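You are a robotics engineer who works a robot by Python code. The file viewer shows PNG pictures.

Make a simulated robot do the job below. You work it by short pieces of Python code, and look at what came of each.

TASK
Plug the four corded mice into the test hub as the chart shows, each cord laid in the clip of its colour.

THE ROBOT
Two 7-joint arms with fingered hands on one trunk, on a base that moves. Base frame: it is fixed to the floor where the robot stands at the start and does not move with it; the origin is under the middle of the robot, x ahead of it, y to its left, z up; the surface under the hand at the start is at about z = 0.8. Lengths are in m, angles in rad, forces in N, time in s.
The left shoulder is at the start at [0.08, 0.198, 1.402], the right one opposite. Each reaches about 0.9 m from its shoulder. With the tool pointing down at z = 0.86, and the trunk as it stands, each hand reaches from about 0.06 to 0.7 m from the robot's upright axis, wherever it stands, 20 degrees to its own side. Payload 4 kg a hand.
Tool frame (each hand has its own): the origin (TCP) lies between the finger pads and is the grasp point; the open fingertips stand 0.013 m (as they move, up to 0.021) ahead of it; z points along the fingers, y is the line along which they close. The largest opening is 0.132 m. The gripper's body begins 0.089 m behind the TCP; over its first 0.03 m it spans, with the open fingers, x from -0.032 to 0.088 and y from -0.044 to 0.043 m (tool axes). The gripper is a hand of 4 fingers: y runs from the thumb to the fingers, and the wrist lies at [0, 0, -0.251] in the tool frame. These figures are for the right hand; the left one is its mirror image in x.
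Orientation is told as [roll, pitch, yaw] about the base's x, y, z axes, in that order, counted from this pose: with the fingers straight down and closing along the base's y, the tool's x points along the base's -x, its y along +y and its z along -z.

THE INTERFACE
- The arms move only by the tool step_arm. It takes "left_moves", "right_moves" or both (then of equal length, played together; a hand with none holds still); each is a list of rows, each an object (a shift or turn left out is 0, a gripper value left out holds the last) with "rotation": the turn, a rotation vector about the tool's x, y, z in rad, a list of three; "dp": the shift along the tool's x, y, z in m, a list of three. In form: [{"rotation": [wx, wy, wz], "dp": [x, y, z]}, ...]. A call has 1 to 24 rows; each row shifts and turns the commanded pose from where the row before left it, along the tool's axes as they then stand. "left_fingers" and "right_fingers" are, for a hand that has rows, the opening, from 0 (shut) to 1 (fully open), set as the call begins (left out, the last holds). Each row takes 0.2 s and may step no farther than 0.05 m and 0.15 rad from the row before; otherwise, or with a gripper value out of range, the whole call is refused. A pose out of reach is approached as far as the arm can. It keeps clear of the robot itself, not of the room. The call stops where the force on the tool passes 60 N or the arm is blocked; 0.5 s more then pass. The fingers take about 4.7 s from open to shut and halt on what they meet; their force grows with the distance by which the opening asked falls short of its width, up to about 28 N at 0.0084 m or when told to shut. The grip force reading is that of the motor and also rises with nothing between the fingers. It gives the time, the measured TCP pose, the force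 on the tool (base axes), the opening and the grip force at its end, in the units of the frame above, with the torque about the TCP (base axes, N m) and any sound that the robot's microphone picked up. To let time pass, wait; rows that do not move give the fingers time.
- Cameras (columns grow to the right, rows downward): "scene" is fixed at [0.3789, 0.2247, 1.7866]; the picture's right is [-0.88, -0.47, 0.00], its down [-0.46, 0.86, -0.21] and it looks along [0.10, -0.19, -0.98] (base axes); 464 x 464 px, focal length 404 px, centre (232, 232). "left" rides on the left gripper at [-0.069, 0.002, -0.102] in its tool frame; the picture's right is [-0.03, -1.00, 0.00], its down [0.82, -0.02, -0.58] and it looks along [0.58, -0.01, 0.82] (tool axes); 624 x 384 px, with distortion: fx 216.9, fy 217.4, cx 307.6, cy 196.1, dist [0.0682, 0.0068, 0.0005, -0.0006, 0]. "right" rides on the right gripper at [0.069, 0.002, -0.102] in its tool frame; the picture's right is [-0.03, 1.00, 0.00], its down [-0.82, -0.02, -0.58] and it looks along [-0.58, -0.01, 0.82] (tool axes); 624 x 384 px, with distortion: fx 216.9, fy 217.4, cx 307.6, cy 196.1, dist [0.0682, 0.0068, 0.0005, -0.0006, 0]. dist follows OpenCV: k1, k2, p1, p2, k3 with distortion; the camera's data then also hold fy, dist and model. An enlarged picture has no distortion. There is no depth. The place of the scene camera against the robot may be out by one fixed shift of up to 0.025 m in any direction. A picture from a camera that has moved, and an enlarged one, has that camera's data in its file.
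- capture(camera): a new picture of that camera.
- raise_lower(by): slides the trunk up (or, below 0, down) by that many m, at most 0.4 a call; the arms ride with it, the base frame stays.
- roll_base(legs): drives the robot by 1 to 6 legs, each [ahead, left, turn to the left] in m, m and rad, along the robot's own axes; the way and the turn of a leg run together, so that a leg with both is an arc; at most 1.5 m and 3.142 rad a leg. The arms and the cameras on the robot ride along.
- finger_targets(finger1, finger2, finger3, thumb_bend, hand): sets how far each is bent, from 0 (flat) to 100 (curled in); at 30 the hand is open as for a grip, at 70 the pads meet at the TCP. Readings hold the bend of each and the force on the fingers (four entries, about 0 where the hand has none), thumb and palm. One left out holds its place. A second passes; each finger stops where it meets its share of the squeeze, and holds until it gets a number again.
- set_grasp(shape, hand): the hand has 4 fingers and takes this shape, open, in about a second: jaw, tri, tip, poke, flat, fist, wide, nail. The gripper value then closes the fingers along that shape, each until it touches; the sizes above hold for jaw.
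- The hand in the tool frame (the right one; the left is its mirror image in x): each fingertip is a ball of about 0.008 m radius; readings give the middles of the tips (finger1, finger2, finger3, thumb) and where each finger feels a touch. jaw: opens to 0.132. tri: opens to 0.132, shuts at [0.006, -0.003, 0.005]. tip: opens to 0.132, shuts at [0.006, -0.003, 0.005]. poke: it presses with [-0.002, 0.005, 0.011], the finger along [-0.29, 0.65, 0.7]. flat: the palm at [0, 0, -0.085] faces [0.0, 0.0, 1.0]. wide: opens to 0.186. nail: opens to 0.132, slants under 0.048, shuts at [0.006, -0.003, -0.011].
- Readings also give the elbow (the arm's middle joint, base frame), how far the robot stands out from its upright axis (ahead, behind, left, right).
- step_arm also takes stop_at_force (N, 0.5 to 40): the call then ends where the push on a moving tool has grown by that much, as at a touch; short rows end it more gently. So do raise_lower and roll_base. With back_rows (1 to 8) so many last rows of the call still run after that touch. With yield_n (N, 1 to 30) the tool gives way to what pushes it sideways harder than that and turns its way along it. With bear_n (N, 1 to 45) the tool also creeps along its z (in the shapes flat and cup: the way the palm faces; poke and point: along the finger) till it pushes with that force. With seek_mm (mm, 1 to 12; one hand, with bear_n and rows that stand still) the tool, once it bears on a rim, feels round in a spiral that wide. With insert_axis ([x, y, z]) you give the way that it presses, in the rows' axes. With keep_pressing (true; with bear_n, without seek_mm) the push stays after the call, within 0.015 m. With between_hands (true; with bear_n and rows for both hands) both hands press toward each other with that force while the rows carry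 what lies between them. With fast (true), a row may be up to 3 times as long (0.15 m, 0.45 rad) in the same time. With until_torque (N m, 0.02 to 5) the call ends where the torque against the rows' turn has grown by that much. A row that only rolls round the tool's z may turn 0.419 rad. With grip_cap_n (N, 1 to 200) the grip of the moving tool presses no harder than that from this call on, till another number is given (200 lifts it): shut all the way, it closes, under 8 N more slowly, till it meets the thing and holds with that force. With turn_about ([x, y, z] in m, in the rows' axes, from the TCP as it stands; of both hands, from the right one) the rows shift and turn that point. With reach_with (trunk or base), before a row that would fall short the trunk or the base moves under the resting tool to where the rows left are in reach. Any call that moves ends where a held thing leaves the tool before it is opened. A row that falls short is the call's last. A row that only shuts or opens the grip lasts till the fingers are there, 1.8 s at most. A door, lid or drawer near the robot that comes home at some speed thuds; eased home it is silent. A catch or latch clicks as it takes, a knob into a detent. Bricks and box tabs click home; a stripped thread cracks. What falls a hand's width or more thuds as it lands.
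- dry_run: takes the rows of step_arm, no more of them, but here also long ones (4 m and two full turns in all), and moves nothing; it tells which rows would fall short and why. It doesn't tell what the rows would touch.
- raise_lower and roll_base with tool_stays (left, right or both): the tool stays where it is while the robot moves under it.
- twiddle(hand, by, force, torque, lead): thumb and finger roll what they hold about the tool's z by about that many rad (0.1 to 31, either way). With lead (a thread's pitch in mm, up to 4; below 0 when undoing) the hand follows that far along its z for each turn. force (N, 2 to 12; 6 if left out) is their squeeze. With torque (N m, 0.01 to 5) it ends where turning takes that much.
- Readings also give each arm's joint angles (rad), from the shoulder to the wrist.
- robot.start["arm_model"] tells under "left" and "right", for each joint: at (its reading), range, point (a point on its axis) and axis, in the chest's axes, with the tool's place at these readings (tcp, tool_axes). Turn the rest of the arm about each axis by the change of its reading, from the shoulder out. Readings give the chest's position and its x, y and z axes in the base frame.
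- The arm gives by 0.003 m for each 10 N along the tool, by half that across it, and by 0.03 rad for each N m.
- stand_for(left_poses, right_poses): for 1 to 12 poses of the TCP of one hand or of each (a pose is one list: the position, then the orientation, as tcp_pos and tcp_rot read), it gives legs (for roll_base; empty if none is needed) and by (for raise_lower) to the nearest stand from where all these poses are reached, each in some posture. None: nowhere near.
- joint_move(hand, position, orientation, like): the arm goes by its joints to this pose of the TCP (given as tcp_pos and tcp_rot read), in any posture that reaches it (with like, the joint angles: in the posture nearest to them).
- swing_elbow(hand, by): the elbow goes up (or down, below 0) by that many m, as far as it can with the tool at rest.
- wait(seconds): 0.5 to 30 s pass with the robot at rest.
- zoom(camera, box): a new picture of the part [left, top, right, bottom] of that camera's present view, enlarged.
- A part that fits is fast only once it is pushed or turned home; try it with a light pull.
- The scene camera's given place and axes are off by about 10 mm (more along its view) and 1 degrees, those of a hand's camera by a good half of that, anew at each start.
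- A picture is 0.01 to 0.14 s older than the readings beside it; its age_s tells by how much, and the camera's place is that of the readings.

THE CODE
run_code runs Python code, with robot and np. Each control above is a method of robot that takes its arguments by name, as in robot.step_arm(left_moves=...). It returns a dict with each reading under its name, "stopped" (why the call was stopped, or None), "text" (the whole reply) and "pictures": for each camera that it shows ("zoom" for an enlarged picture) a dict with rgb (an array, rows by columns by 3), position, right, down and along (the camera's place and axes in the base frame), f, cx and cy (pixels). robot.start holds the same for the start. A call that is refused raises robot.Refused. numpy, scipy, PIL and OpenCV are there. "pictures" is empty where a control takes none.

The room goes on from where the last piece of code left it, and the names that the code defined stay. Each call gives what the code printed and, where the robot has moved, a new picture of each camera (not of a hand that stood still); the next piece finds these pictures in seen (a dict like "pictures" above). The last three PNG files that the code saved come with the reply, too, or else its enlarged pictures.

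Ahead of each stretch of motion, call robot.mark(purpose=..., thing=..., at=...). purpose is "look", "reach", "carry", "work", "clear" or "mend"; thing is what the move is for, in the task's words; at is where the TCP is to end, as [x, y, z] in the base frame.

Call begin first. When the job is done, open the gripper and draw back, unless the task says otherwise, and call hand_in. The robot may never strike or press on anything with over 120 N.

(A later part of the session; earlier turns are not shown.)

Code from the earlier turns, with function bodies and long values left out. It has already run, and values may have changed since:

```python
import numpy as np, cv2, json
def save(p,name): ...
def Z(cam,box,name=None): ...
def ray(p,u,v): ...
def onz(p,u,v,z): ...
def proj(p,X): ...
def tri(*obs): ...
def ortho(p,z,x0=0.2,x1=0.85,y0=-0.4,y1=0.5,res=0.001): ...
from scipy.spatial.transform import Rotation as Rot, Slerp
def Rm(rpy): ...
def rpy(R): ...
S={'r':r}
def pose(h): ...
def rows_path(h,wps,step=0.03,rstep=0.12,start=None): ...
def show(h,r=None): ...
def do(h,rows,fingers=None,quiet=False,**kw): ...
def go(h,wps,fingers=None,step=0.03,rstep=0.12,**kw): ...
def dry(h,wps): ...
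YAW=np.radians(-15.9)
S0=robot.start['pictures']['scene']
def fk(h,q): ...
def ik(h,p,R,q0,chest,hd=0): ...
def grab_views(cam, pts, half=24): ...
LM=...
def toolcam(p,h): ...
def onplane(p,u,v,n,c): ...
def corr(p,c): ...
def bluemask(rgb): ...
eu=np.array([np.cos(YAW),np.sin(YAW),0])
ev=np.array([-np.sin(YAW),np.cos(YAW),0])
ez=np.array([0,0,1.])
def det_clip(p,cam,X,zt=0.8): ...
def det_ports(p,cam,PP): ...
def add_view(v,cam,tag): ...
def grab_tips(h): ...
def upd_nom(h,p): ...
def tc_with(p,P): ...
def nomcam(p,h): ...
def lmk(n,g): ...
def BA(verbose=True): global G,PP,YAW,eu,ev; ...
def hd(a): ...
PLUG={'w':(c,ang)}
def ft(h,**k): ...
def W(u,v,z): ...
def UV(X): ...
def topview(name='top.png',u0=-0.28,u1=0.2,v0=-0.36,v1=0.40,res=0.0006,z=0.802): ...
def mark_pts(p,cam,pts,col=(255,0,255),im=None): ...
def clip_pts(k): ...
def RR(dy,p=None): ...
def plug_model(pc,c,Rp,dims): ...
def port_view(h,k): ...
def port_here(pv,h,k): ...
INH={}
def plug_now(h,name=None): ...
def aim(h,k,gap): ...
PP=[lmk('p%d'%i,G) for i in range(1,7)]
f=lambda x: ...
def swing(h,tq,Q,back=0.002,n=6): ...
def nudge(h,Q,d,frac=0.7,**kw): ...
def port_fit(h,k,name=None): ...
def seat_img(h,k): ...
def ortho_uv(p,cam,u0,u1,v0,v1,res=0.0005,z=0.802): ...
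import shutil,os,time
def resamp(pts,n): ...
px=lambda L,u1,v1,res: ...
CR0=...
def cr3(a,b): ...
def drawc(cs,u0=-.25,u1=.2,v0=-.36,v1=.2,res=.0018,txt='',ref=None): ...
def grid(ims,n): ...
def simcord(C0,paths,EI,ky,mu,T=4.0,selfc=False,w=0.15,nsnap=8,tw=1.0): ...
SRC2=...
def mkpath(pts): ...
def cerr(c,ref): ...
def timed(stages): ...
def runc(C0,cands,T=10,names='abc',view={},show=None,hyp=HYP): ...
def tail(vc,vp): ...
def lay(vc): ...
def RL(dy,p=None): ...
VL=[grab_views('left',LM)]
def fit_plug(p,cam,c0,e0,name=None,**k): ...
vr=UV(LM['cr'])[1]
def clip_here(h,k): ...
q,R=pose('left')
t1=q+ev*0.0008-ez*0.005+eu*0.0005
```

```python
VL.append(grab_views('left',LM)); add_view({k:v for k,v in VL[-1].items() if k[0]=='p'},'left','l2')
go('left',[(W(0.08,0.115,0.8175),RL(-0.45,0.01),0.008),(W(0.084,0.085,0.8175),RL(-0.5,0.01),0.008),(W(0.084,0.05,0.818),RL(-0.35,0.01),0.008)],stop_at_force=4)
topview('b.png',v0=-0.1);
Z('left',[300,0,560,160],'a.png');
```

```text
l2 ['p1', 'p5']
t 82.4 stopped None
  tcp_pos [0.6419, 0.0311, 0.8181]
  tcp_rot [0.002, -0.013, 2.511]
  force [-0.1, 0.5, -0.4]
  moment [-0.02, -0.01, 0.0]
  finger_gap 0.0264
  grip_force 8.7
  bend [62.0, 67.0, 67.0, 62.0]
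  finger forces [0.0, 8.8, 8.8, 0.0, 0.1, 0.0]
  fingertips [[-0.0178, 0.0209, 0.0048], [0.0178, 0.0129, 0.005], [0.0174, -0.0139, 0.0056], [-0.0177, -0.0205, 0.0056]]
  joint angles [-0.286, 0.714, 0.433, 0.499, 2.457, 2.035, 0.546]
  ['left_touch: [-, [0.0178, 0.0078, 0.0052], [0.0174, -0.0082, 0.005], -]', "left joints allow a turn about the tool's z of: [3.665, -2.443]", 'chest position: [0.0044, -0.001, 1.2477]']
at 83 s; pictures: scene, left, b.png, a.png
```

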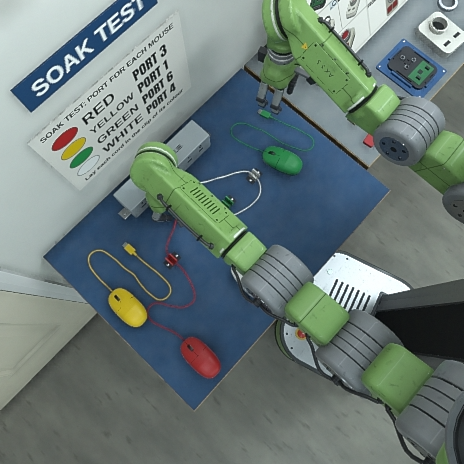

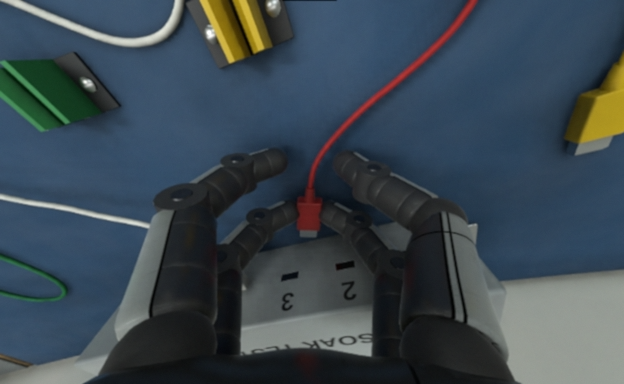

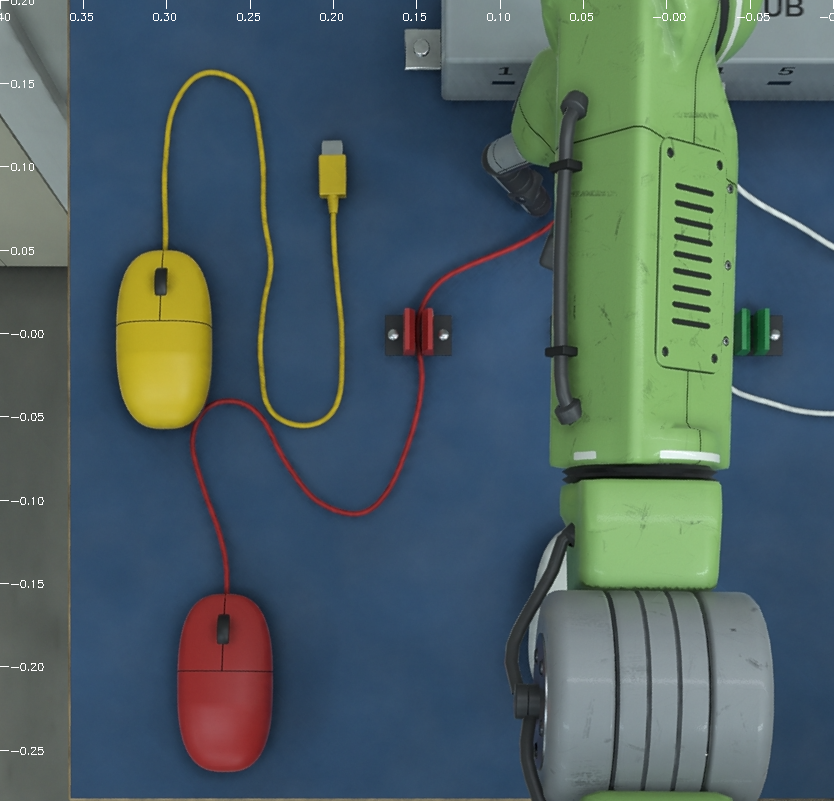

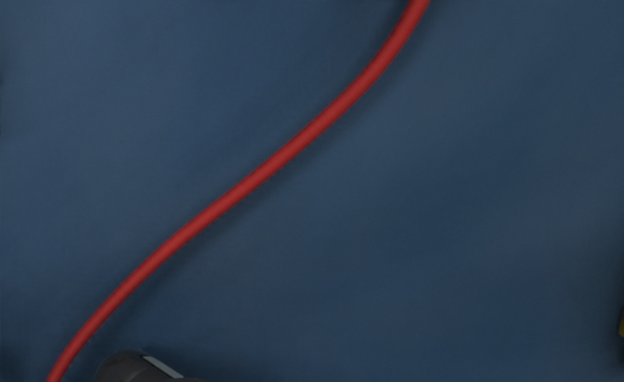

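```python
VL.append(grab_views('left',LM)); add_view({k:v for k,v in VL[-1].items() if k[0]=='p'},'left','l3')
BA()
plug_now('left'); tq,Q,e=aim('left',3,0.005); print(UV(tq),rpy(Q))
Q=RL(0,0.012); tipt=INH['left'][0]+INH['left'][1][:,0]*0.021; tq=PP[2]-eu*0.005-Q@tipt; print(UV(tq))
wps=[(W(0.085,0.033,0.826),RL(-0.2,0.01),0.006),(tq-eu*0.003,Q,0.005),(tq,Q,0.002),(tq,Q)]
tx=robot.dry_run(left_moves=rows_path('left',[w[:2] for w in wps]+[(tq+eu*0.024,None)],4,6))['text']; print(tx)
if 'fall short' not in tx:
    go('left',wps,stop_at_force=4)
    plug_now('left'); tq,Q,e=aim('left',3,0.0)
    topview('b.png',v0=-0.1);
```

```text
l3 ['p2', 'p3']
G [ 0.5458  0.0049  0.8    -0.2759  0.1393  0.0315  0.0995  0.0401 -0.0001
  0.0197] 
sd [0.0004 0.0003 0.0004 0.0019 0.0003 0.0004 0.0002 0.0001 0.0001 0.0001]
{'right': array([-0.0053,  0.0004,  0.0026,  0.0083, -0.0081, -0.0047]), 'left': array([ 0.0006, -0.0014, -0.0077, -0.0001, -0.0122, -0.0118]), 'scene': array([ 0.003 , -0.0003,  0.009 ,  0.018 , -0.0027,  0.0157])} rad 0.008022397925839697
sd cal [0.0003 0.0003 0.0004 0.002  0.0018 0.0015 0.0004 0.0006 0.0008 0.0037
 0.0027 0.0021]
rms [np.float64(0.73), np.float64(0.32), np.float64(0.7)]
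{'l0': array([ 0.0002,  0.0016, -0.    , -0.0009, -0.0002, -0.0008]), 'l1': array([-0.0002, -0.    ,  0.0003,  0.0004,  0.0017,  0.0012]), 'l2': array([ 0.0007,  0.0001, -0.0004, -0.0011, -0.0004, -0.0016]), 'l3': array([-0.0004, -0.0002,  0.0001,  0.0007, -0.0007,  0.0005]), 'r0': array([-0.0001, -0.0002, -0.0004, -0.0001, -0.001 , -0.0007]), 'r1': array([-0.0001, -0.    ,  0.0006, -0.0008, -0.002 , -0.0002]), 'r2': array([ 0.0002, -0.0001, -0.0008, -0.001 ,  0.0021, -0.0001]), 'r3': array([-0.0002,  0.0007,  0.0006,  0.0009, -0.0001,  0.0002]), 'r4': array([-0.0001, -0.0003,  0.0002,  0.0018, -0.0006, -0.0002]), 'r5': array([ 0.0002,  0.0001, -0.0001, -0.0006,  0.0007, -0.0002]), 'r6': array([-0.0001, -0.    , -0.0003, -0.0005,  0.0002,  0.0003]), 'r7': array([ 0.0002, -0.0009,  0.0001,  0.0015,  0.0004, -0.0002])}
plug [0.1048 0.0461 0.8127] rpy [ 0.0142  0.0126 -0.3553] tip [0.1245 0.0388 0.8124] in hand [ 0.0213 -0.0004  0.0066] res 0.08
plug [0.1048 0.0461 0.8127] rpy [ 0.0145  0.0121 -0.3554] tip [0.1245 0.0388 0.8124] in hand [ 0.0213 -0.0004  0.0067] res 0.07
port edges {1: 2, 2: 24, 3: 24, 4: 0, 5: 0, 6: 3} port [0.1399 0.0202 0.8316] [-0.0019  0.0009]
port - tip (u,v,z) [ 0.0154 -0.0186  0.0192]
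[0.0931 0.0182 0.8368] [ 0.0165 -0.001   2.8664]
[0.0921 0.0196 0.8387]
every row is in reach
left fingertips at the last pose, as now bent (base frame): [[0.639, -0.023, 0.834], [0.676, -0.025, 0.834], [0.683, 0.001, 0.834], [0.65, 0.018, 0.834]]
t 85.2 stopped None
  tcp_pos [0.6385, 0.0004, 0.8386]
  tcp_rot [0.001, -0.005, 2.87]
  force [-1.2, 0.7, 0.3]
  moment [-0.02, 0.0, 0.0]
  finger_gap 0.0265
  grip_force 9.2
  bend [62.0, 67.0, 67.0, 62.0]
  finger forces [0.0, 8.9, 8.9, 0.1, 0.0, 0.0]
  fingertips [[-0.0178, 0.0209, 0.0048], [0.0178, 0.0129, 0.005], [0.0174, -0.0139, 0.0056], [-0.0177, -0.0205, 0.0056]]
  joint angles [-0.34, 0.759, 0.398, 0.536, 2.429, 2.094, 0.925]
  ['left_touch: [-, [0.0176, 0.008, 0.0049], [0.0178, -0.0085, 0.0054], -]', "left joints allow a turn about the tool's z of: [4.014, -2.094]", 'chest position: [0.0045, -0.001, 1.2477]']
plug [0.1131 0.0213 0.8314] rpy [-0.0046 -0.0467 -0.0036] tip [0.134  0.0212 0.8324] in hand [ 0.0227 -0.0004  0.0084] res 0.22
plug [0.1131 0.0213 0.8313] rpy [-0.0051 -0.0476 -0.0042] tip [0.1341 0.0212 0.8323] in hand [ 0.0228 -0.0004  0.0085] res 0.21
port edges {1: 8, 2: 0, 3: 24, 4: 0, 5: 0, 6: 14} port [0.1386 0.0209 0.8317] [-0.0012 -0.0005]
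port - tip (u,v,z) [ 0.0045 -0.0003 -0.0006]
at 85 s; pictures: scene, left, a.png, b.png
```

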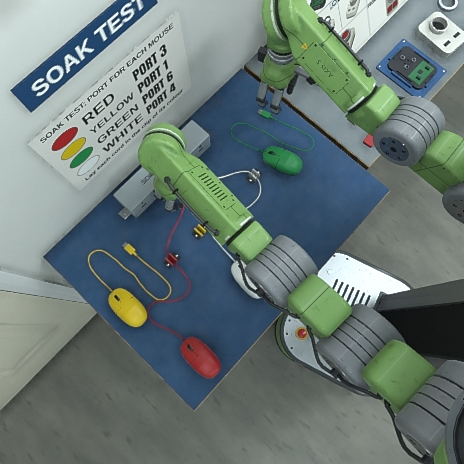

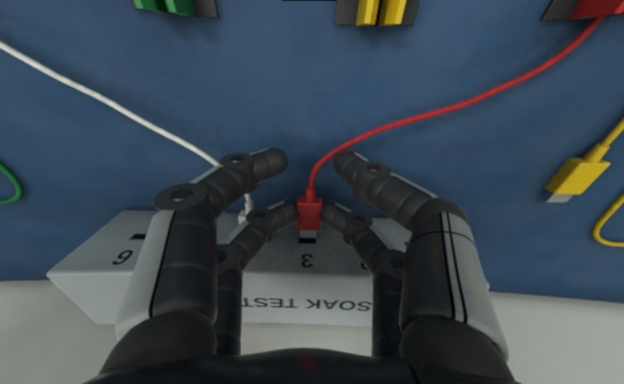

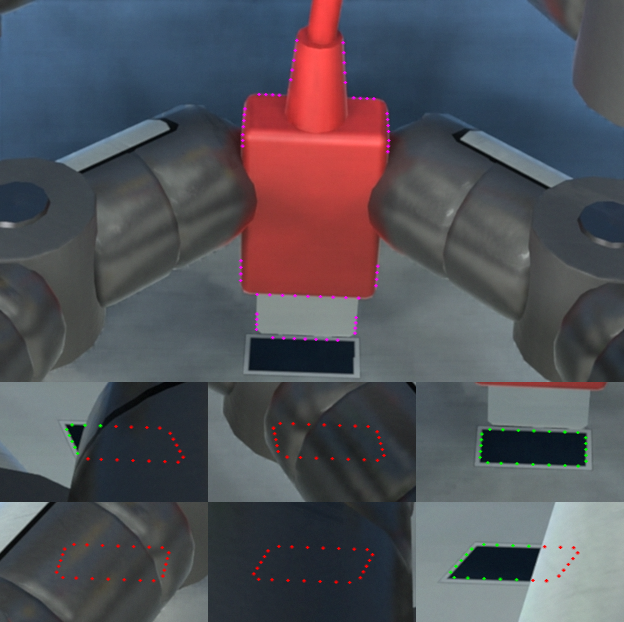

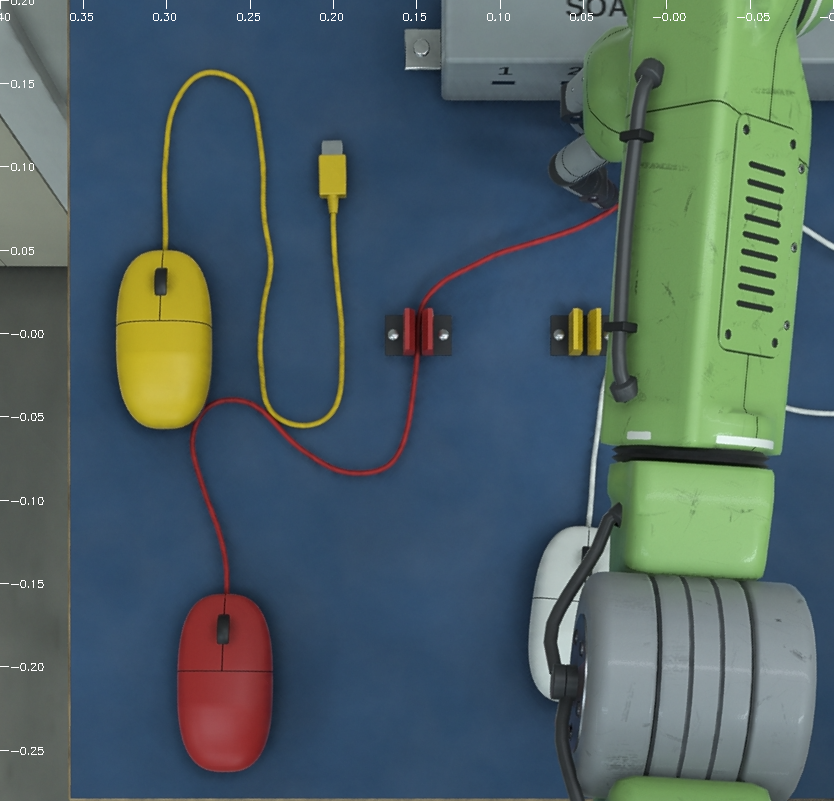

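```python
q,R=pose('left'); p=robot.capture(camera='left')['pictures']['left']; u,v=proj(corr(p,'left'),q+R@INH['left'][0])[0]
p=Z('left',[int(u-52),int(v-32),int(u+52),int(v+32)]); t=corr(nomcam(p,'left'),'left')
o,d=ray(t,307,78); X=o+d*(0.03*p['f']/240.6)/(d@t['along']); print('screws in tool',X,'plug centre z',X[2]-(0.022-0.0017))
ZH={}
def plug_now(h,name=None):
    q,R=pose(h); c,Rp=INH[h]; c=c.copy()
    p=robot.capture(camera=h)['pictures'][h]; n=nomcam(p,h); u,v=proj(corr(n,h),c)[0]
    p=Z(h,[int(u-52),int(v-32),int(u+52),int(v+32)]); S['pp']=p
    Rt=np.stack([p['right'],p['down'],p['along']],1)@np.stack([n['right'],n['down'],n['along']],1).T; qt=p['position']-Rt@n['position']; kw={}
    if ZH.get(h):
        o=corr(n,h)['position']; c=o+(c-o)*(ZH[h]-o[2])/(c[2]-o[2]); kw=dict(fix=[.005,.005,.00002,.1,.2,.2])
    x,rs,vis=fit_plug(p,h,qt+Rt@c,Rot.from_matrix(Rt@Rp).as_euler('xyz'),name,**kw)
    Rw=Rot.from_euler('xyz',x[3:]).as_matrix(); INH[h]=(Rt.T@(x[:3]-qt),Rt.T@Rw)
    print('plug',UV(x[:3]),'rpy',x[3:]-[0,0,YAW],'tip',UV(x[:3]+Rw[:,0]*0.021),'in hand',INH[h][0],'res',max(abs(v) for v in rs.values()))
    return x[:3],Rw,vis
ZH['left']=0.006
plug_now('left'); tq,Q,e=aim('left',3,0.0)
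```

```text
screws in tool [0.0181 0.0005 0.0261] plug centre z 0.005849054223301994
plug [0.1112 0.0213 0.8338] rpy [-0.003  -0.014  -0.0031] tip [0.1322 0.0212 0.8341] in hand [ 0.0209 -0.0004  0.006 ] res 0.23
plug [0.1112 0.0213 0.8338] rpy [-0.0041 -0.0139 -0.0032] tip [0.1322 0.0212 0.8341] in hand [ 0.0209 -0.0004  0.006 ] res 0.23
port edges {1: 8, 2: 0, 3: 24, 4: 0, 5: 0, 6: 14} port [0.1386 0.0209 0.8317] [-0.0012 -0.0005]
port - tip (u,v,z) [ 0.0064 -0.0003 -0.0024]
at 85 s; pictures: a.png
```

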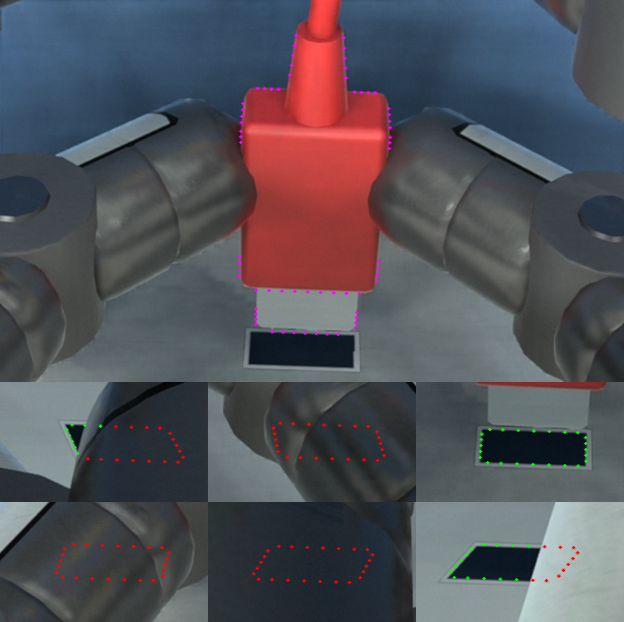

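```python
robot.mark(purpose='work',thing='red mouse plug, into port 3',at=(tq+eu*0.009).tolist())
nudge('left',Q,eu*0.0048-ev*0.0003-ez*0.002,frac=0,stop_at_force=3,quiet=True)
tq,Q,e=aim('left',3,0.0); print(S['r']['stopped'],UV(S['r']['left_tcp_pos']))
```

```text
plug [0.1143 0.02   0.8314] rpy [ 0.0041  0.0227 -0.0016] tip [0.1352 0.0199 0.831 ] in hand [ 0.0208 -0.0004  0.006 ] res 0.23
port edges {1: 3, 2: 0, 3: 17, 4: 1, 5: 0, 6: 19} port [0.1369 0.0203 0.8311] [-0.0008 -0.0025]
port - tip (u,v,z) [0.0016 0.0003 0.0002]
None [0.0977 0.0198 0.8367]
at 87 s; pictures: scene, left, a.png
```

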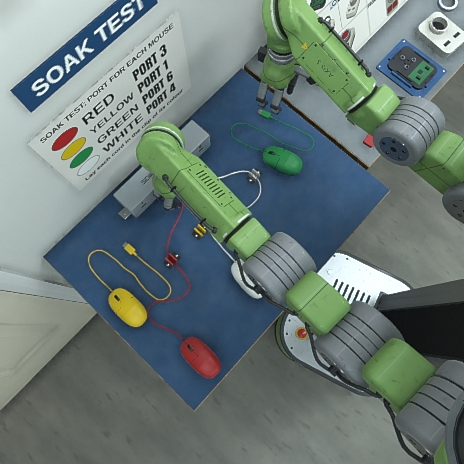

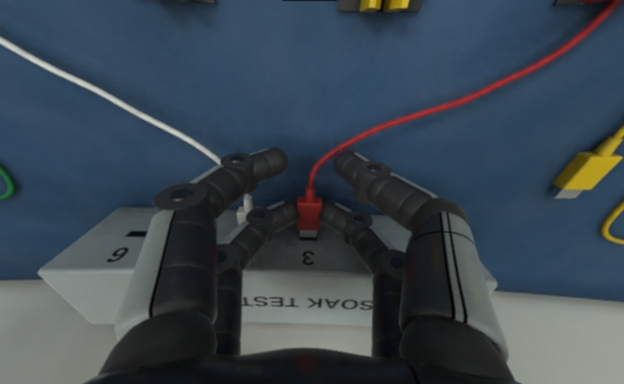

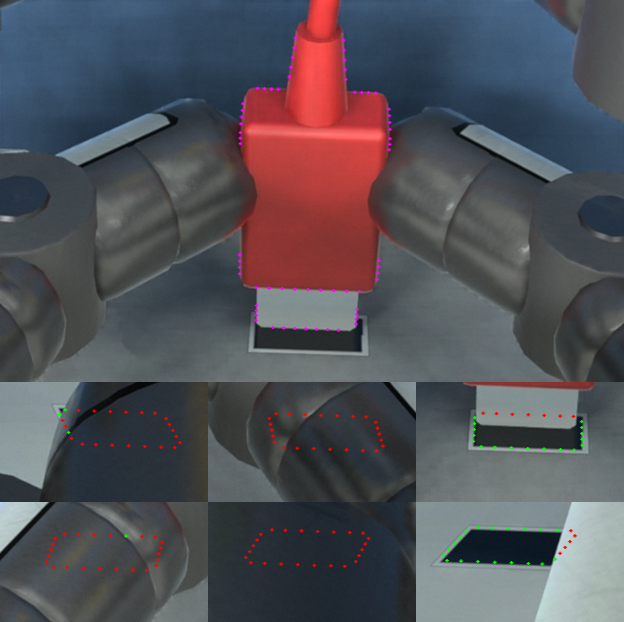

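```python
q,R=pose('left')
go('left',[(q+eu*0.007+ev*0.0002,None,0.0014)],stop_at_force=5)
c,Rw,vis=plug_now('left'); save(cv2.resize(np.clip(S['pp']['rgb']*1.4,0,255).astype(np.uint8),None,fx=2,fy=2,interpolation=cv2.INTER_CUBIC),'a.png')
```

```text
t 89.0 stopped stopped in row 6 (left hand): the force on the tool changed by as much as was asked; the commanded pose now lies on the row's line, as far along as the tool got
  tcp_pos [0.6476, -0.0044, 0.8367]
  tcp_rot [0.0, -0.012, 2.871]
  force [-2.3, 2.5, 0.0]
  moment [-0.01, 0.01, 0.06]
  finger_gap 0.0265
  grip_force 9.4
  bend [62.0, 67.0, 67.0, 62.0]
  finger forces [0.0, 8.2, 9.9, 0.0, 0.1, 0.0]
  fingertips [[-0.0178, 0.0209, 0.0048], [0.0178, 0.0129, 0.005], [0.0174, -0.0139, 0.0056], [-0.0177, -0.0205, 0.0056]]
  joint angles [-0.342, 0.846, 0.311, 0.492, 2.463, 2.033, 0.962]
  ['left_touch: [-, [0.0181, 0.0075, 0.0053], [0.0187, -0.0085, 0.0047], -]', "left joints allow a turn about the tool's z of: [4.014, -2.094]", 'chest position: [0.0039, -0.0006, 1.2477]', "stopped in row 6 (left hand): the force on the tool changed by as much as was asked; the commanded pose now lies on the row's line, as far along as the tool got"]
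plug [0.1198 0.0213 0.83  ] rpy [ 0.0087 -0.0576  0.0228] tip [0.1408 0.0218 0.8312] in hand [ 0.0205 -0.0007  0.006 ] res 0.22
at 89 s; pictures: scene, left, a.png
```

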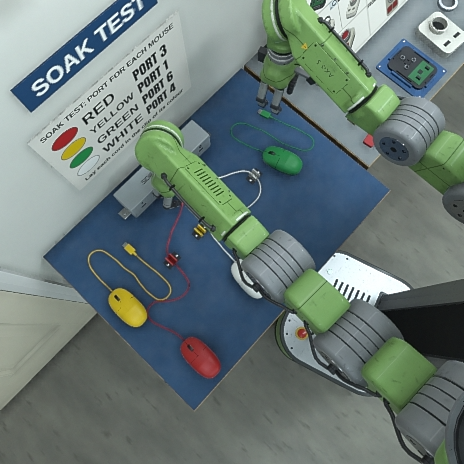

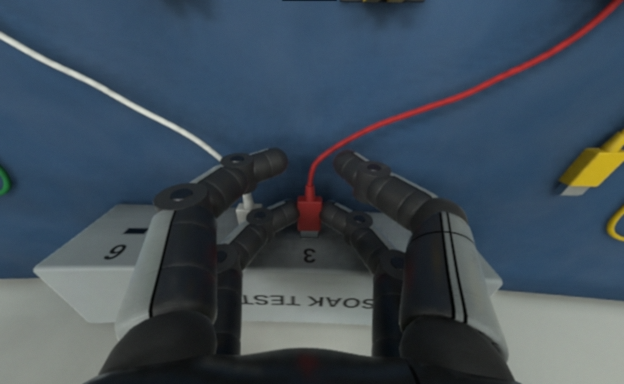

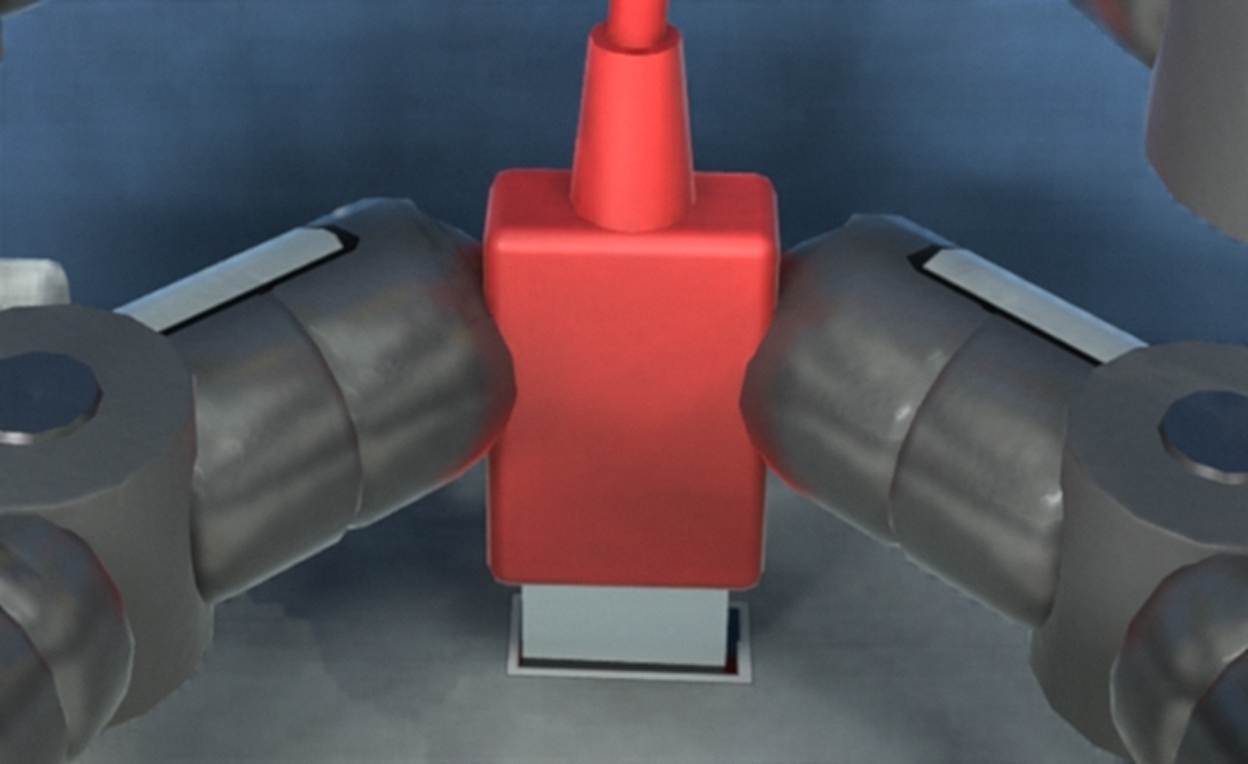

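```python
q,R=pose('left'); t1=q+eu*0.002+ev*0.0008+ez*0.0006
go('left',[(t1,None,0.001),(t1+eu*0.011,None,0.0016)],stop_at_force=13)
save(cv2.resize(seat_img('left',3),None,fx=2,fy=2,interpolation=cv2.INTER_CUBIC),'a.png')
```

```text
t 91.4 stopped None
  tcp_pos [0.6577, -0.0066, 0.8344]
  tcp_rot [0.001, -0.015, 2.869]
  force [-10.0, 3.0, 1.9]
  moment [0.01, 0.0, -0.03]
  finger_gap 0.0265
  grip_force 10.6
  bend [62.0, 67.0, 67.0, 62.0]
  finger forces [0.1, 11.0, 9.1, 0.1, 0.0, 0.1]
  fingertips [[-0.0178, 0.0209, 0.0048], [0.0178, 0.0129, 0.005], [0.0174, -0.0139, 0.0056], [-0.0177, -0.0205, 0.0056]]
  joint angles [-0.337, 0.998, 0.162, 0.414, 2.517, 1.934, 1.007]
  ['left_touch: [-, [0.0192, 0.0077, 0.0054], [0.0179, -0.0082, 0.0053], -]', "left joints allow a turn about the tool's z of: [4.014, -1.92]", 'chest position: [0.0011, -0.0004, 1.2466]', 'heard: snap']
at 91 s; pictures: scene, left, a.png
```

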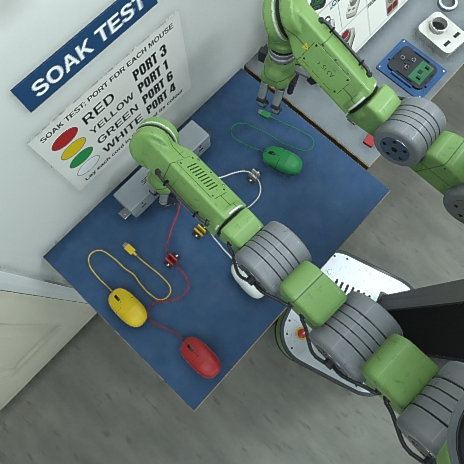

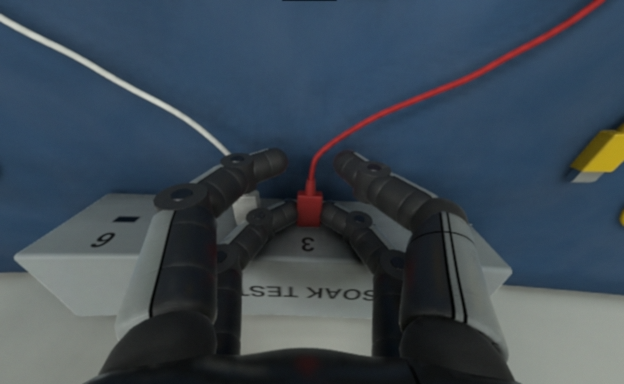

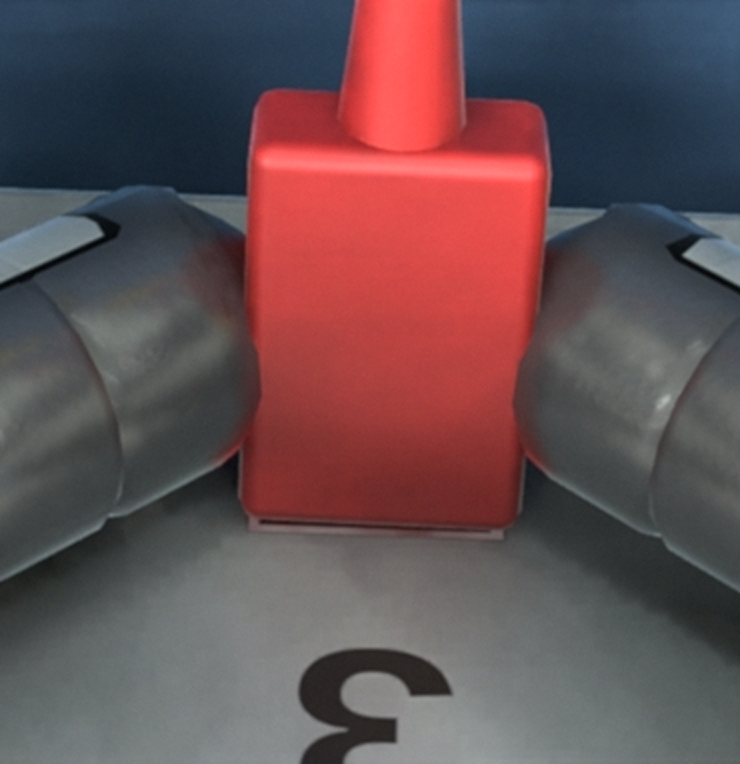

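```python
q,R=pose('left')
go('left',[(q-eu*0.0075+ez*0.0005,None,0.0015)],stop_at_force=13)
save(cv2.resize(seat_img('left',3),None,fx=2,fy=2,interpolation=cv2.INTER_CUBIC),'a.png')
tv=topview('b.png',v0=-0.1);
```

```text
t 92.9 stopped None
  tcp_pos [0.6556, -0.0053, 0.8385]
  tcp_rot [0.001, -0.009, 2.868]
  force [5.6, -1.0, -2.3]
  moment [-0.04, 0.02, 0.02]
  finger_gap 0.0265
  grip_force 9.1
  bend [62.0, 67.0, 67.0, 62.0]
  finger forces [0.0, 8.8, 9.2, 0.0, 0.0, 0.0]
  fingertips [[-0.0178, 0.0209, 0.0048], [0.0178, 0.0129, 0.005], [0.0174, -0.0139, 0.0056], [-0.0177, -0.0205, 0.0056]]
  joint angles [-0.339, 0.909, 0.257, 0.463, 2.482, 1.997, 0.976]
  ['left_touch: [-, [0.0191, 0.0085, 0.0046], [0.0178, -0.0079, 0.0045], -]', "left joints allow a turn about the tool's z of: [4.014, -2.094]", 'chest position: [0.0059, -0.0008, 1.2463]']
at 93 s; pictures: scene, a.png, b.png
```

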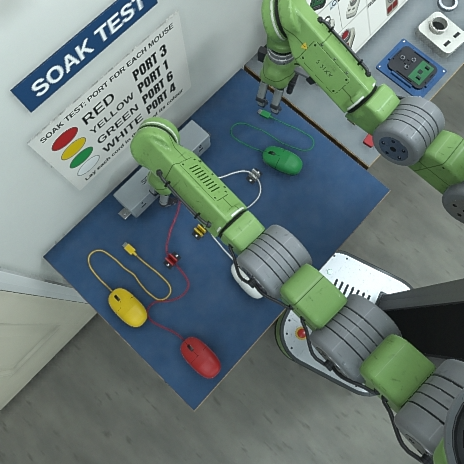

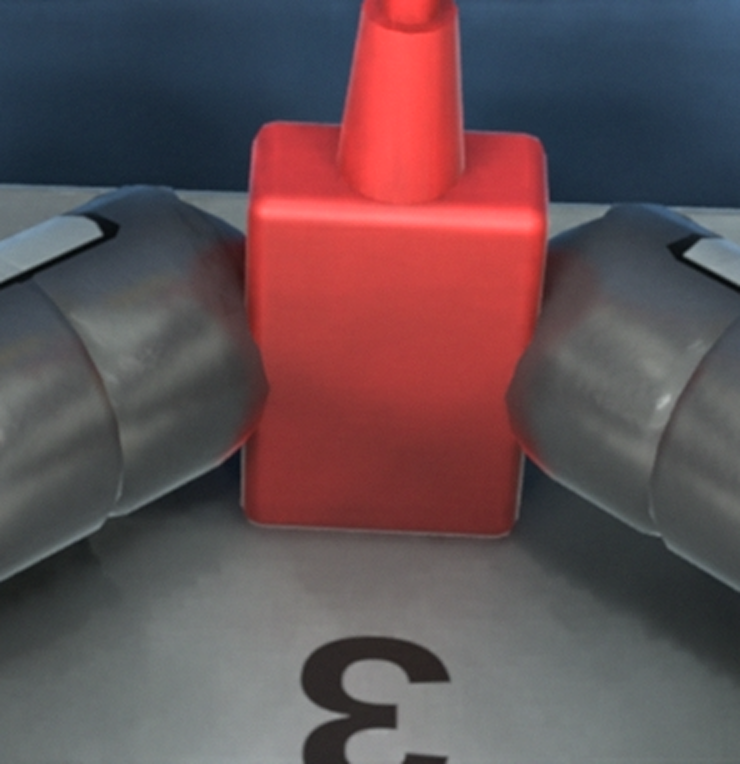

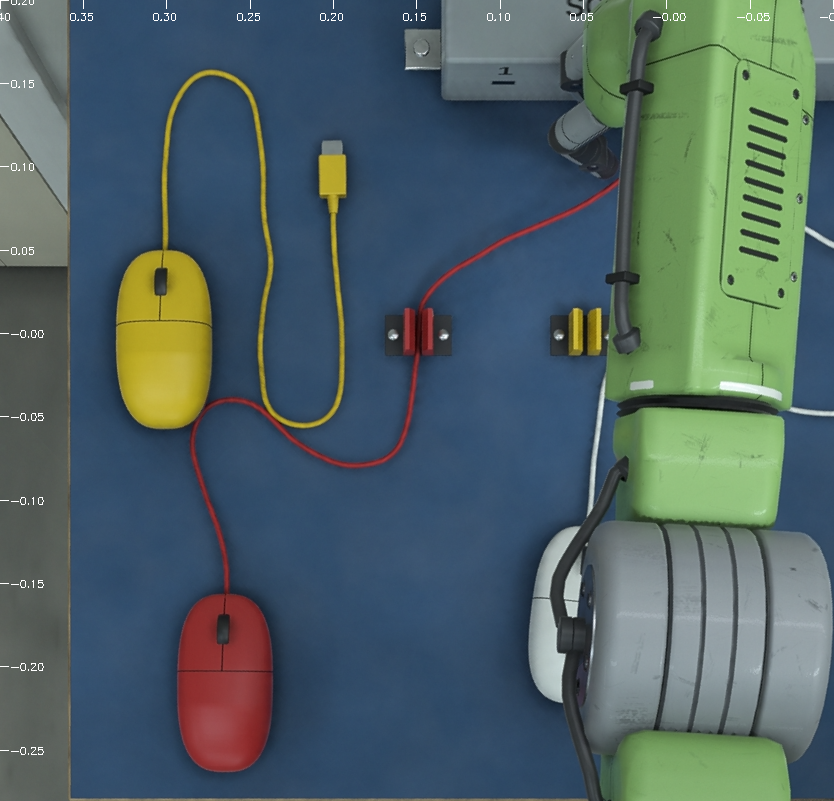

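```python
u,v=proj(corr(S0,'scene'),W(0.0935,0.2,0.804))[0]; ps=Z('scene',[int(u-39),int(v-39),int(u+39),int(v+39)])
x,rs,v1=fit_plug(ps,'scene',W(0.0935,0.2005,0.804),[0,0,YAW],fix=[.005,.005,.0001,.002,.002,.2],rng=(5,3,2)); print(UV(x[:3]),x[5]-YAW); PLUG['y']=(x[:3],x[5])
q,R=pose('left'); robot.mark(purpose='clear',thing='red mouse plug',at=(q+ez*0.025-eu*0.01).tolist())
ft('left',finger2=62,finger3=62)
c,a=PLUG['y']; Q=RL(a-YAW,0.045); tgt=c-hd(a)*(0.018+0.005); tgt[2]=0.828
q,R=pose('left')
robot.mark(purpose='reach',thing='yellow mouse plug',at=[tgt[0],tgt[1],0.814])
go('left',[(q+ez*0.022-eu*0.007,None,0.008),(W(0.085,0.06,0.868),None,0.018),(W(0.072,0.16,0.858),Q,0.022),(tgt+ez*0.012,Q,0.014),(tgt,Q,0.006),(tgt,Q)])
ZH['left']=None
q,R=pose('left'); INH['left']=(R.T@(c-q),R.T@Rot.from_euler('z',a).as_matrix())
plug_now('left'); c,Rw,vis=plug_now('left','a.png')
```

```text
[0.0937 0.2006 0.804 ] 0.01535309703239418
t 94.1 stopped None
  tcp_pos [0.6534, -0.0043, 0.8391]
  tcp_rot [0.003, -0.009, 2.87]
  force [-0.4, 0.8, 3.0]
  moment [-0.1, -0.03, -0.01]
  finger_gap 0.0265
  grip_force 1.2
  bend [62.0, 63.0, 62.0, 62.0]
  finger forces [0.0, 1.8, 0.0, 0.1, 0.0, 0.1]
  fingertips [[-0.0178, 0.0209, 0.0048], [0.0176, 0.0199, 0.0059], [0.0181, -0.0207, 0.005], [-0.0177, -0.0205, 0.0056]]
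  joint angles [-0.339, 0.906, 0.26, 0.464, 2.482, 2.002, 0.974]
  ['left_mean force: [0.97, 0.06, 0.13]', 'left_touch: [-, [0.0193, 0.0324, 0.0028], -, -]', 'right_mean force: [0.12, -0.01, -0.24]', 'chest position: [0.0044, 0.0004, 1.2477]']
t 97.9 stopped None
  tcp_pos [0.6691, 0.179, 0.8272]
  tcp_rot [-0.001, -0.044, 2.879]
  force [-0.6, -0.1, -0.2]
  moment [0.01, 0.04, 0.02]
  finger_gap 0.0265
  grip_force 0.1
  bend [62.0, 62.0, 62.0, 62.0]
  finger forces [0.0, 0.0, 0.0, 0.1, 0.0, 0.0]
  fingertips [[-0.0178, 0.0209, 0.0048], [0.0177, 0.021, 0.0049], [0.0181, -0.0207, 0.005], [-0.0177, -0.0205, 0.0056]]
  joint angles [-0.035, 0.812, 0.344, 0.475, 2.436, 2.059, 0.648]
  ["left joints allow a turn about the tool's z of: [3.665, -2.269]", 'chest position: [0.0047, -0.0006, 1.2474]']
plug [0.0928 0.2014 0.8045] rpy [0.0026 0.0063 0.0168] tip [0.1138 0.2018 0.8043] in hand [0.0227 0.0013 0.0219] res 0.07
plug [0.0928 0.2014 0.8046] rpy [-0.0016  0.0088  0.0165] tip [0.1138 0.2018 0.8044] in hand [0.0226 0.0014 0.0217] res 0.09
at 98 s; pictures: scene, left, a.png
```

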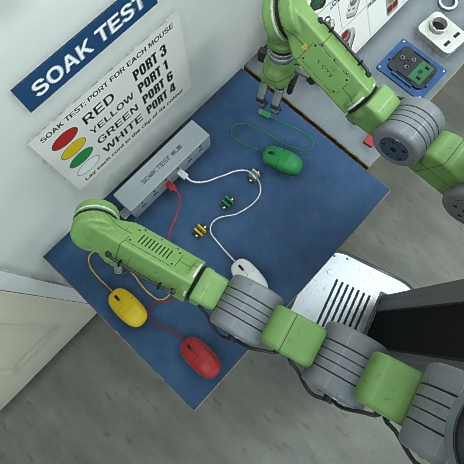

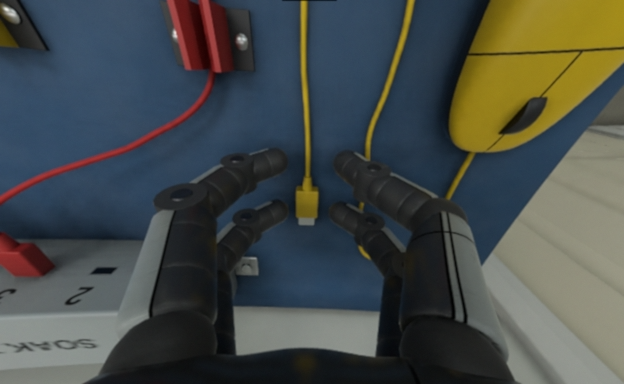

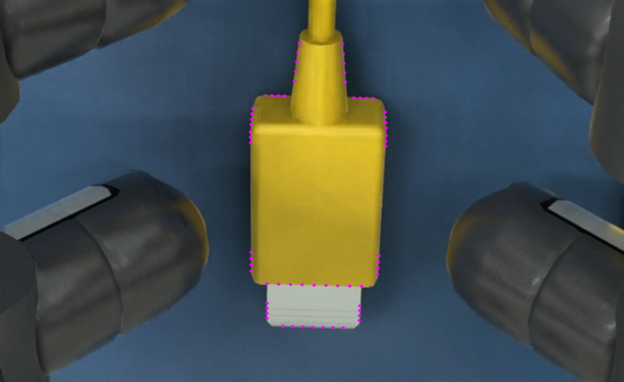

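```python
Z('scene',[150,150,210,210],'c.png')
SRC3=SRC2.replace("tw=1.0):","tw=1.0,tau=1e9,E0=0,E1=0,snapt=None,muc=0.3):").replace("EI,ky,mu=[np.broadcast_to(np.array(a,float),(B,))[:,None,None] for a in(EI,ky,mu)]","EI,ky,mu,tau,E0,E1=[np.broadcast_to(np.array(a,float),(B,))[:,None,None] for a in(EI,ky,mu,tau,E0,E1)]")
SRC3=SRC3.replace("tp=th(R);","tp=th(R); tp0=tp.copy();").replace("de=th(R)-tp;","tc=th(R); de=tc-tp;").replace("sc=np.minimum(1,ky*lm/nd);","sc=1-(1-np.minimum(1,ky*lm/nd))*np.minimum(1,dt/tau);").replace("(EI/lm*de)","((EI*de+E0*tc+E1*(tc-tp0))/lm)").replace("if (it+1)%(n//nsnap)==0:","if ((it+1)%(n//nsnap)==0 if snapt is None else it in si):").replace("snaps=[];","snaps=[]; si=set(min(n-1,int(t/dt)) for t in (snapt or []));").replace("0.3*fn/vn","muc*fn/vn")
exec(SRC3)
pr_=mkpath([(0,*CR0[-1],.004,0),(.3,*CR0[-1],.004,0),(1.5,-.122,.163,.028,0),(1.8,-.122,.163,.028,0),(2.7,-.07,.151,.031,0),(3.8,-.022,.148,.03,0),(4.2,-.022,.148,.03,0),(6,-.021,.149,.022,0),(7,-.021,.149,.022,0),(7.5,-.021,.149,.028,0),(8.6,-.021,.149,.028,0),(10.1,.015,.149,.026,-.095),(10.5,.015,.149,.026,-.095),(12,.017,.15,.0105,-.095),(12.3,.017,.15,.0105,-.095),(13.6,.045,.148,.011,-.1),(14.7,.065,.138,.011,-.3),(15,.065,.138,.011,-.3),(16.1,.08,.115,.011,-.45),(17.3,.084,.085,.011,-.5),(18.8,.084,.052,.012,-.355),(19.1,.084,.052,.012,-.355),(20.2,.085,.033,.02,-.2),(21.5,.09,.021,.033,0),(22,.09,.021,.033,0),(25,.105,.02,.032,0),(25.5,.105,.02,.032,0)])
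rp=lambda L: resamp(px(L,.2,.4,.0006),30)[0]
refsR={4.2:np.vstack([rp([(227,594),(218,530),(200,460),(201,422),(232,402),(270,415),(305,475),(345,550),(404,593)])]),
15:rp([(227,594),(218,530),(195,460),(198,420),(230,400),(268,413),(305,475),(345,520),(385,533),(430,523)]),
19.1:rp([(227,594),(218,530),(195,460),(198,420),(230,400),(265,415),(295,470),(325,504),(360,514),(395,483),(417,420),(423,360),(424,305),(450,275),(500,252),(553,224)]),
22:rp([(227,594),(218,530),(195,460),(198,420),(230,400),(268,413),(305,450),(340,470),(370,473),(400,457),(412,415),(417,360),(422,305),(450,276),(500,253),(560,232)])}
rng=np.random.default_rng(0)
pars=[]
for mu in(.4,1.):
    k=mu/.5
    pars+=[(6e-5*k,0,mu,1e9,0,0),(6e-5*k,0,mu,10,0,0),(6e-5*k,0,mu,3,0,0),(1.5e-4*k,0,mu,3,0,0),(1.5e-4*k,0,mu,1,0,0),(4e-4*k,0,mu,.3,0,0),(1.5e-4*k,0,mu,1,3e-6*k,0),(1.5e-4*k,0,mu,1,8e-6*k,0),(1.5e-4*k,0,mu,1,0,1e-5*k),(1.5e-4*k,4,mu,.3,0,0),(1.5e-4*k,5,mu,.01,2e-5*k,0),(4e-4*k,3,mu,.01,3e-5*k,0)]
P_=np.array(pars)
t0=time.time(); sn,Tm=simcord(CR0,[pr_]*len(pars),P_[:,0],P_[:,1],P_[:,2],T=25.5,tau=P_[:,3],E0=P_[:,4],E1=P_[:,5],snapt=list(refsR)); print(time.time()-t0)
er=np.array([[cerr(sn[j,i],refsR[k]) for j,k in enumerate(refsR)] for i in range(len(pars))])*1000
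for p_,e_ in zip(pars,er): print(['%.2g'%a for a in p_],e_.round(1),e_.mean().round(1))
save(grid([drawc([sn[2,i]],txt='%d e%.1f'%(i,er[i,2]),ref=refsR[19.1],u0=-.2,u1=.15,v1=.36,v0=0) for i in range(len(pars))],6),'a.png')
```

```text
39.9552698135376
['4.8e-05', '0', '0.4', '1e+09', '0', '0'] [ 5.1  4.5  8.2 12.2] 7.5
['4.8e-05', '0', '0.4', '10', '0', '0'] [7.7 7.2 5.9 4.9] 6.4
['4.8e-05', '0', '0.4', '3', '0', '0'] [12.4 11.9  3.3  2.5] 7.5
['0.00012', '0', '0.4', '3', '0', '0'] [1.5 3.5 4.2 4.5] 3.4
['0.00012', '0', '0.4', '1', '0', '0'] [7.5 8.2 2.8 5.3] 5.9
['0.00032', '0', '0.4', '0.3', '0', '0'] [7.5 8.1 3.4 5.3] 6.1
['0.00012', '0', '0.4', '1', '2.4e-06', '0'] [7.5 8.3 2.6 4.7] 5.8
['0.00012', '0', '0.4', '1', '6.4e-06', '0'] [7.7 8.3 3.8 5.7] 6.4
['0.00012', '0', '0.4', '1', '0', '8e-06'] [5.4 6.  4.4 4.7] 5.1
['0.00012', '4', '0.4', '0.3', '0', '0'] [5.5 4.8 4.3 6.8] 5.4
['0.00012', '5', '0.4', '0.01', '1.6e-05', '0'] [5.7 4.5 4.5 5.9] 5.1
['0.00032', '3', '0.4', '0.01', '2.4e-05', '0'] [8.1 9.9 7.4 6.9] 8.1
['0.00012', '0', '1', '1e+09', '0', '0'] [ 2.6  4.2 37.8 44.3] 22.2
['0.00012', '0', '1', '10', '0', '0'] [5.4 6.3 5.9 5.5] 5.8
['0.00012', '0', '1', '3', '0', '0'] [11.  11.8  3.5  2.4] 7.2
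['0.0003', '0', '1', '3', '0', '0'] [2.1 3.5 4.2 4.7] 3.6
['0.0003', '0', '1', '1', '0', '0'] [6.3 8.4 2.3 4.4] 5.3
['0.0008', '0', '1', '0.3', '0', '0'] [6.5 8.4 3.5 5.3] 5.9
['0.0003', '0', '1', '1', '6e-06', '0'] [6.7 8.7 2.6 4.7] 5.7
['0.0003', '0', '1', '1', '1.6e-05', '0'] [7.3 8.9 4.1 5.7] 6.5
['0.0003', '0', '1', '1', '0', '2e-05'] [4.  5.8 4.5 4.2] 4.6
['0.0003', '4', '1', '0.3', '0', '0'] [8.3 6.3 4.2 7.6] 6.6
['0.0003', '5', '1', '0.01', '4e-05', '0'] [3.2 3.3 4.9 5.3] 4.2
['0.0008', '3', '1', '0.01', '6e-05', '0'] [13.1 13.7  8.8  6.8] 10.6
at 98 s; pictures: c.png, a.png
```

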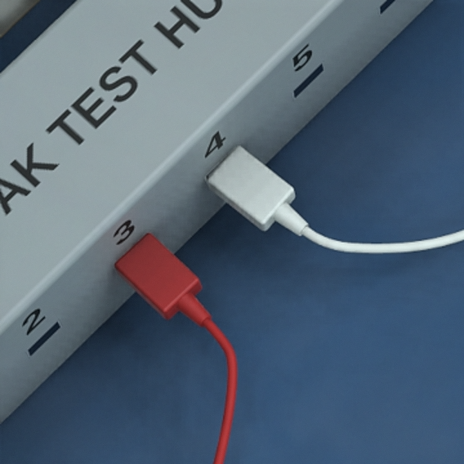

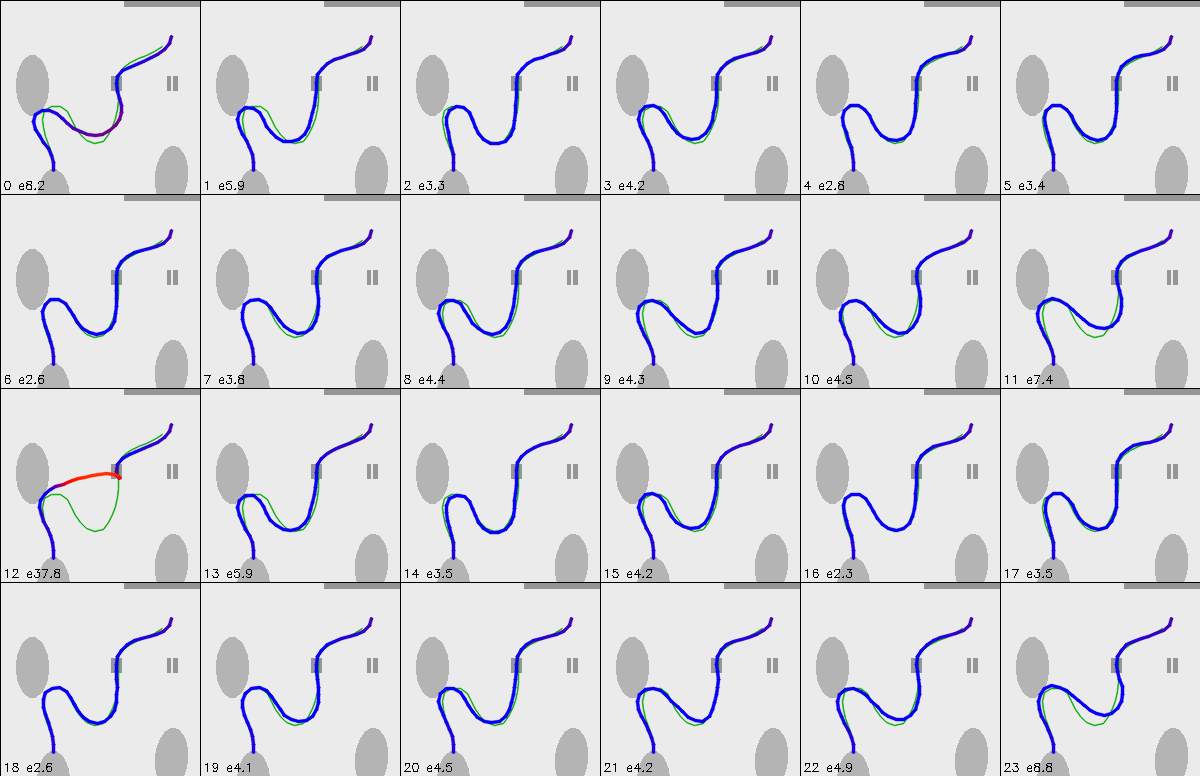

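```python
def cross3d(p,cam,pts,topcurve,z=0.802):
    o2=corr(S0,'scene')['position']; C=resamp(topcurve,300)[0]; D=np.array([W(u,v,z)-o2 for u,v in C]); D/=np.linalg.norm(D,axis=1)[:,None]; out=[]
    for uv in pts:
        o,d=ray(corr(p,cam),*uv); n=np.cross(d,D); dist=np.abs(n@(o2-o))/np.linalg.norm(n,axis=1); i=dist.argmin()
        t=np.linalg.lstsq(np.c_[d,-D[i]],o2-o,rcond=None)[0]; out.append(np.r_[UV(o+d*t[0]),dist[i]])
    return np.array(out)
redtop=px([(421,312),(432,290),(455,270),(500,244),(560,214),(600,193),(625,172),(638,150)],.2,.4,.0006)
pl=robot.capture(camera='left')['pictures']['left']
print(cross3d(pl,'left',[(212,75),(203,100),(170,125),(120,150),(70,165),(25,180),(2,194)],redtop))
print(cross3d(VL[0]['full'],'left',[(55,255),(75,266),(100,275),(120,283)],px([(712,150),(725,178),(760,205),(830,245),(885,275),(912,300),(917,315)],.2,.4,.0006)))
pr2=robot.capture(camera='right')['pictures']['right']
zr=Z('right',[480,90,624,270],'a.png'); zl=Z('left',[0,60,240,280],'c.png'); tv2=topview('b.png',u0=-0.1,v0=-0.2,v1=0.2,res=0.0004)
```

```text
[[0.0144 0.147  0.8012 0.0002]
 [0.0268 0.14   0.8029 0.0001]
 [0.0402 0.1211 0.8087 0.    ]
 [0.0558 0.0908 0.8121 0.    ]
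 [0.0597 0.0759 0.8267 0.0001]
 [0.0662 0.059  0.8332 0.    ]
 [0.0765 0.0414 0.8314 0.    ]]
[[ 0.0201 -0.1455  0.8056  0.0002]
 [ 0.0341 -0.1262  0.8109  0.0002]
 [ 0.0463 -0.1001  0.8153  0.0002]
 [ 0.0565 -0.0775  0.8199  0.0001]]
at 98 s; pictures: a.png, c.png, b.png
```

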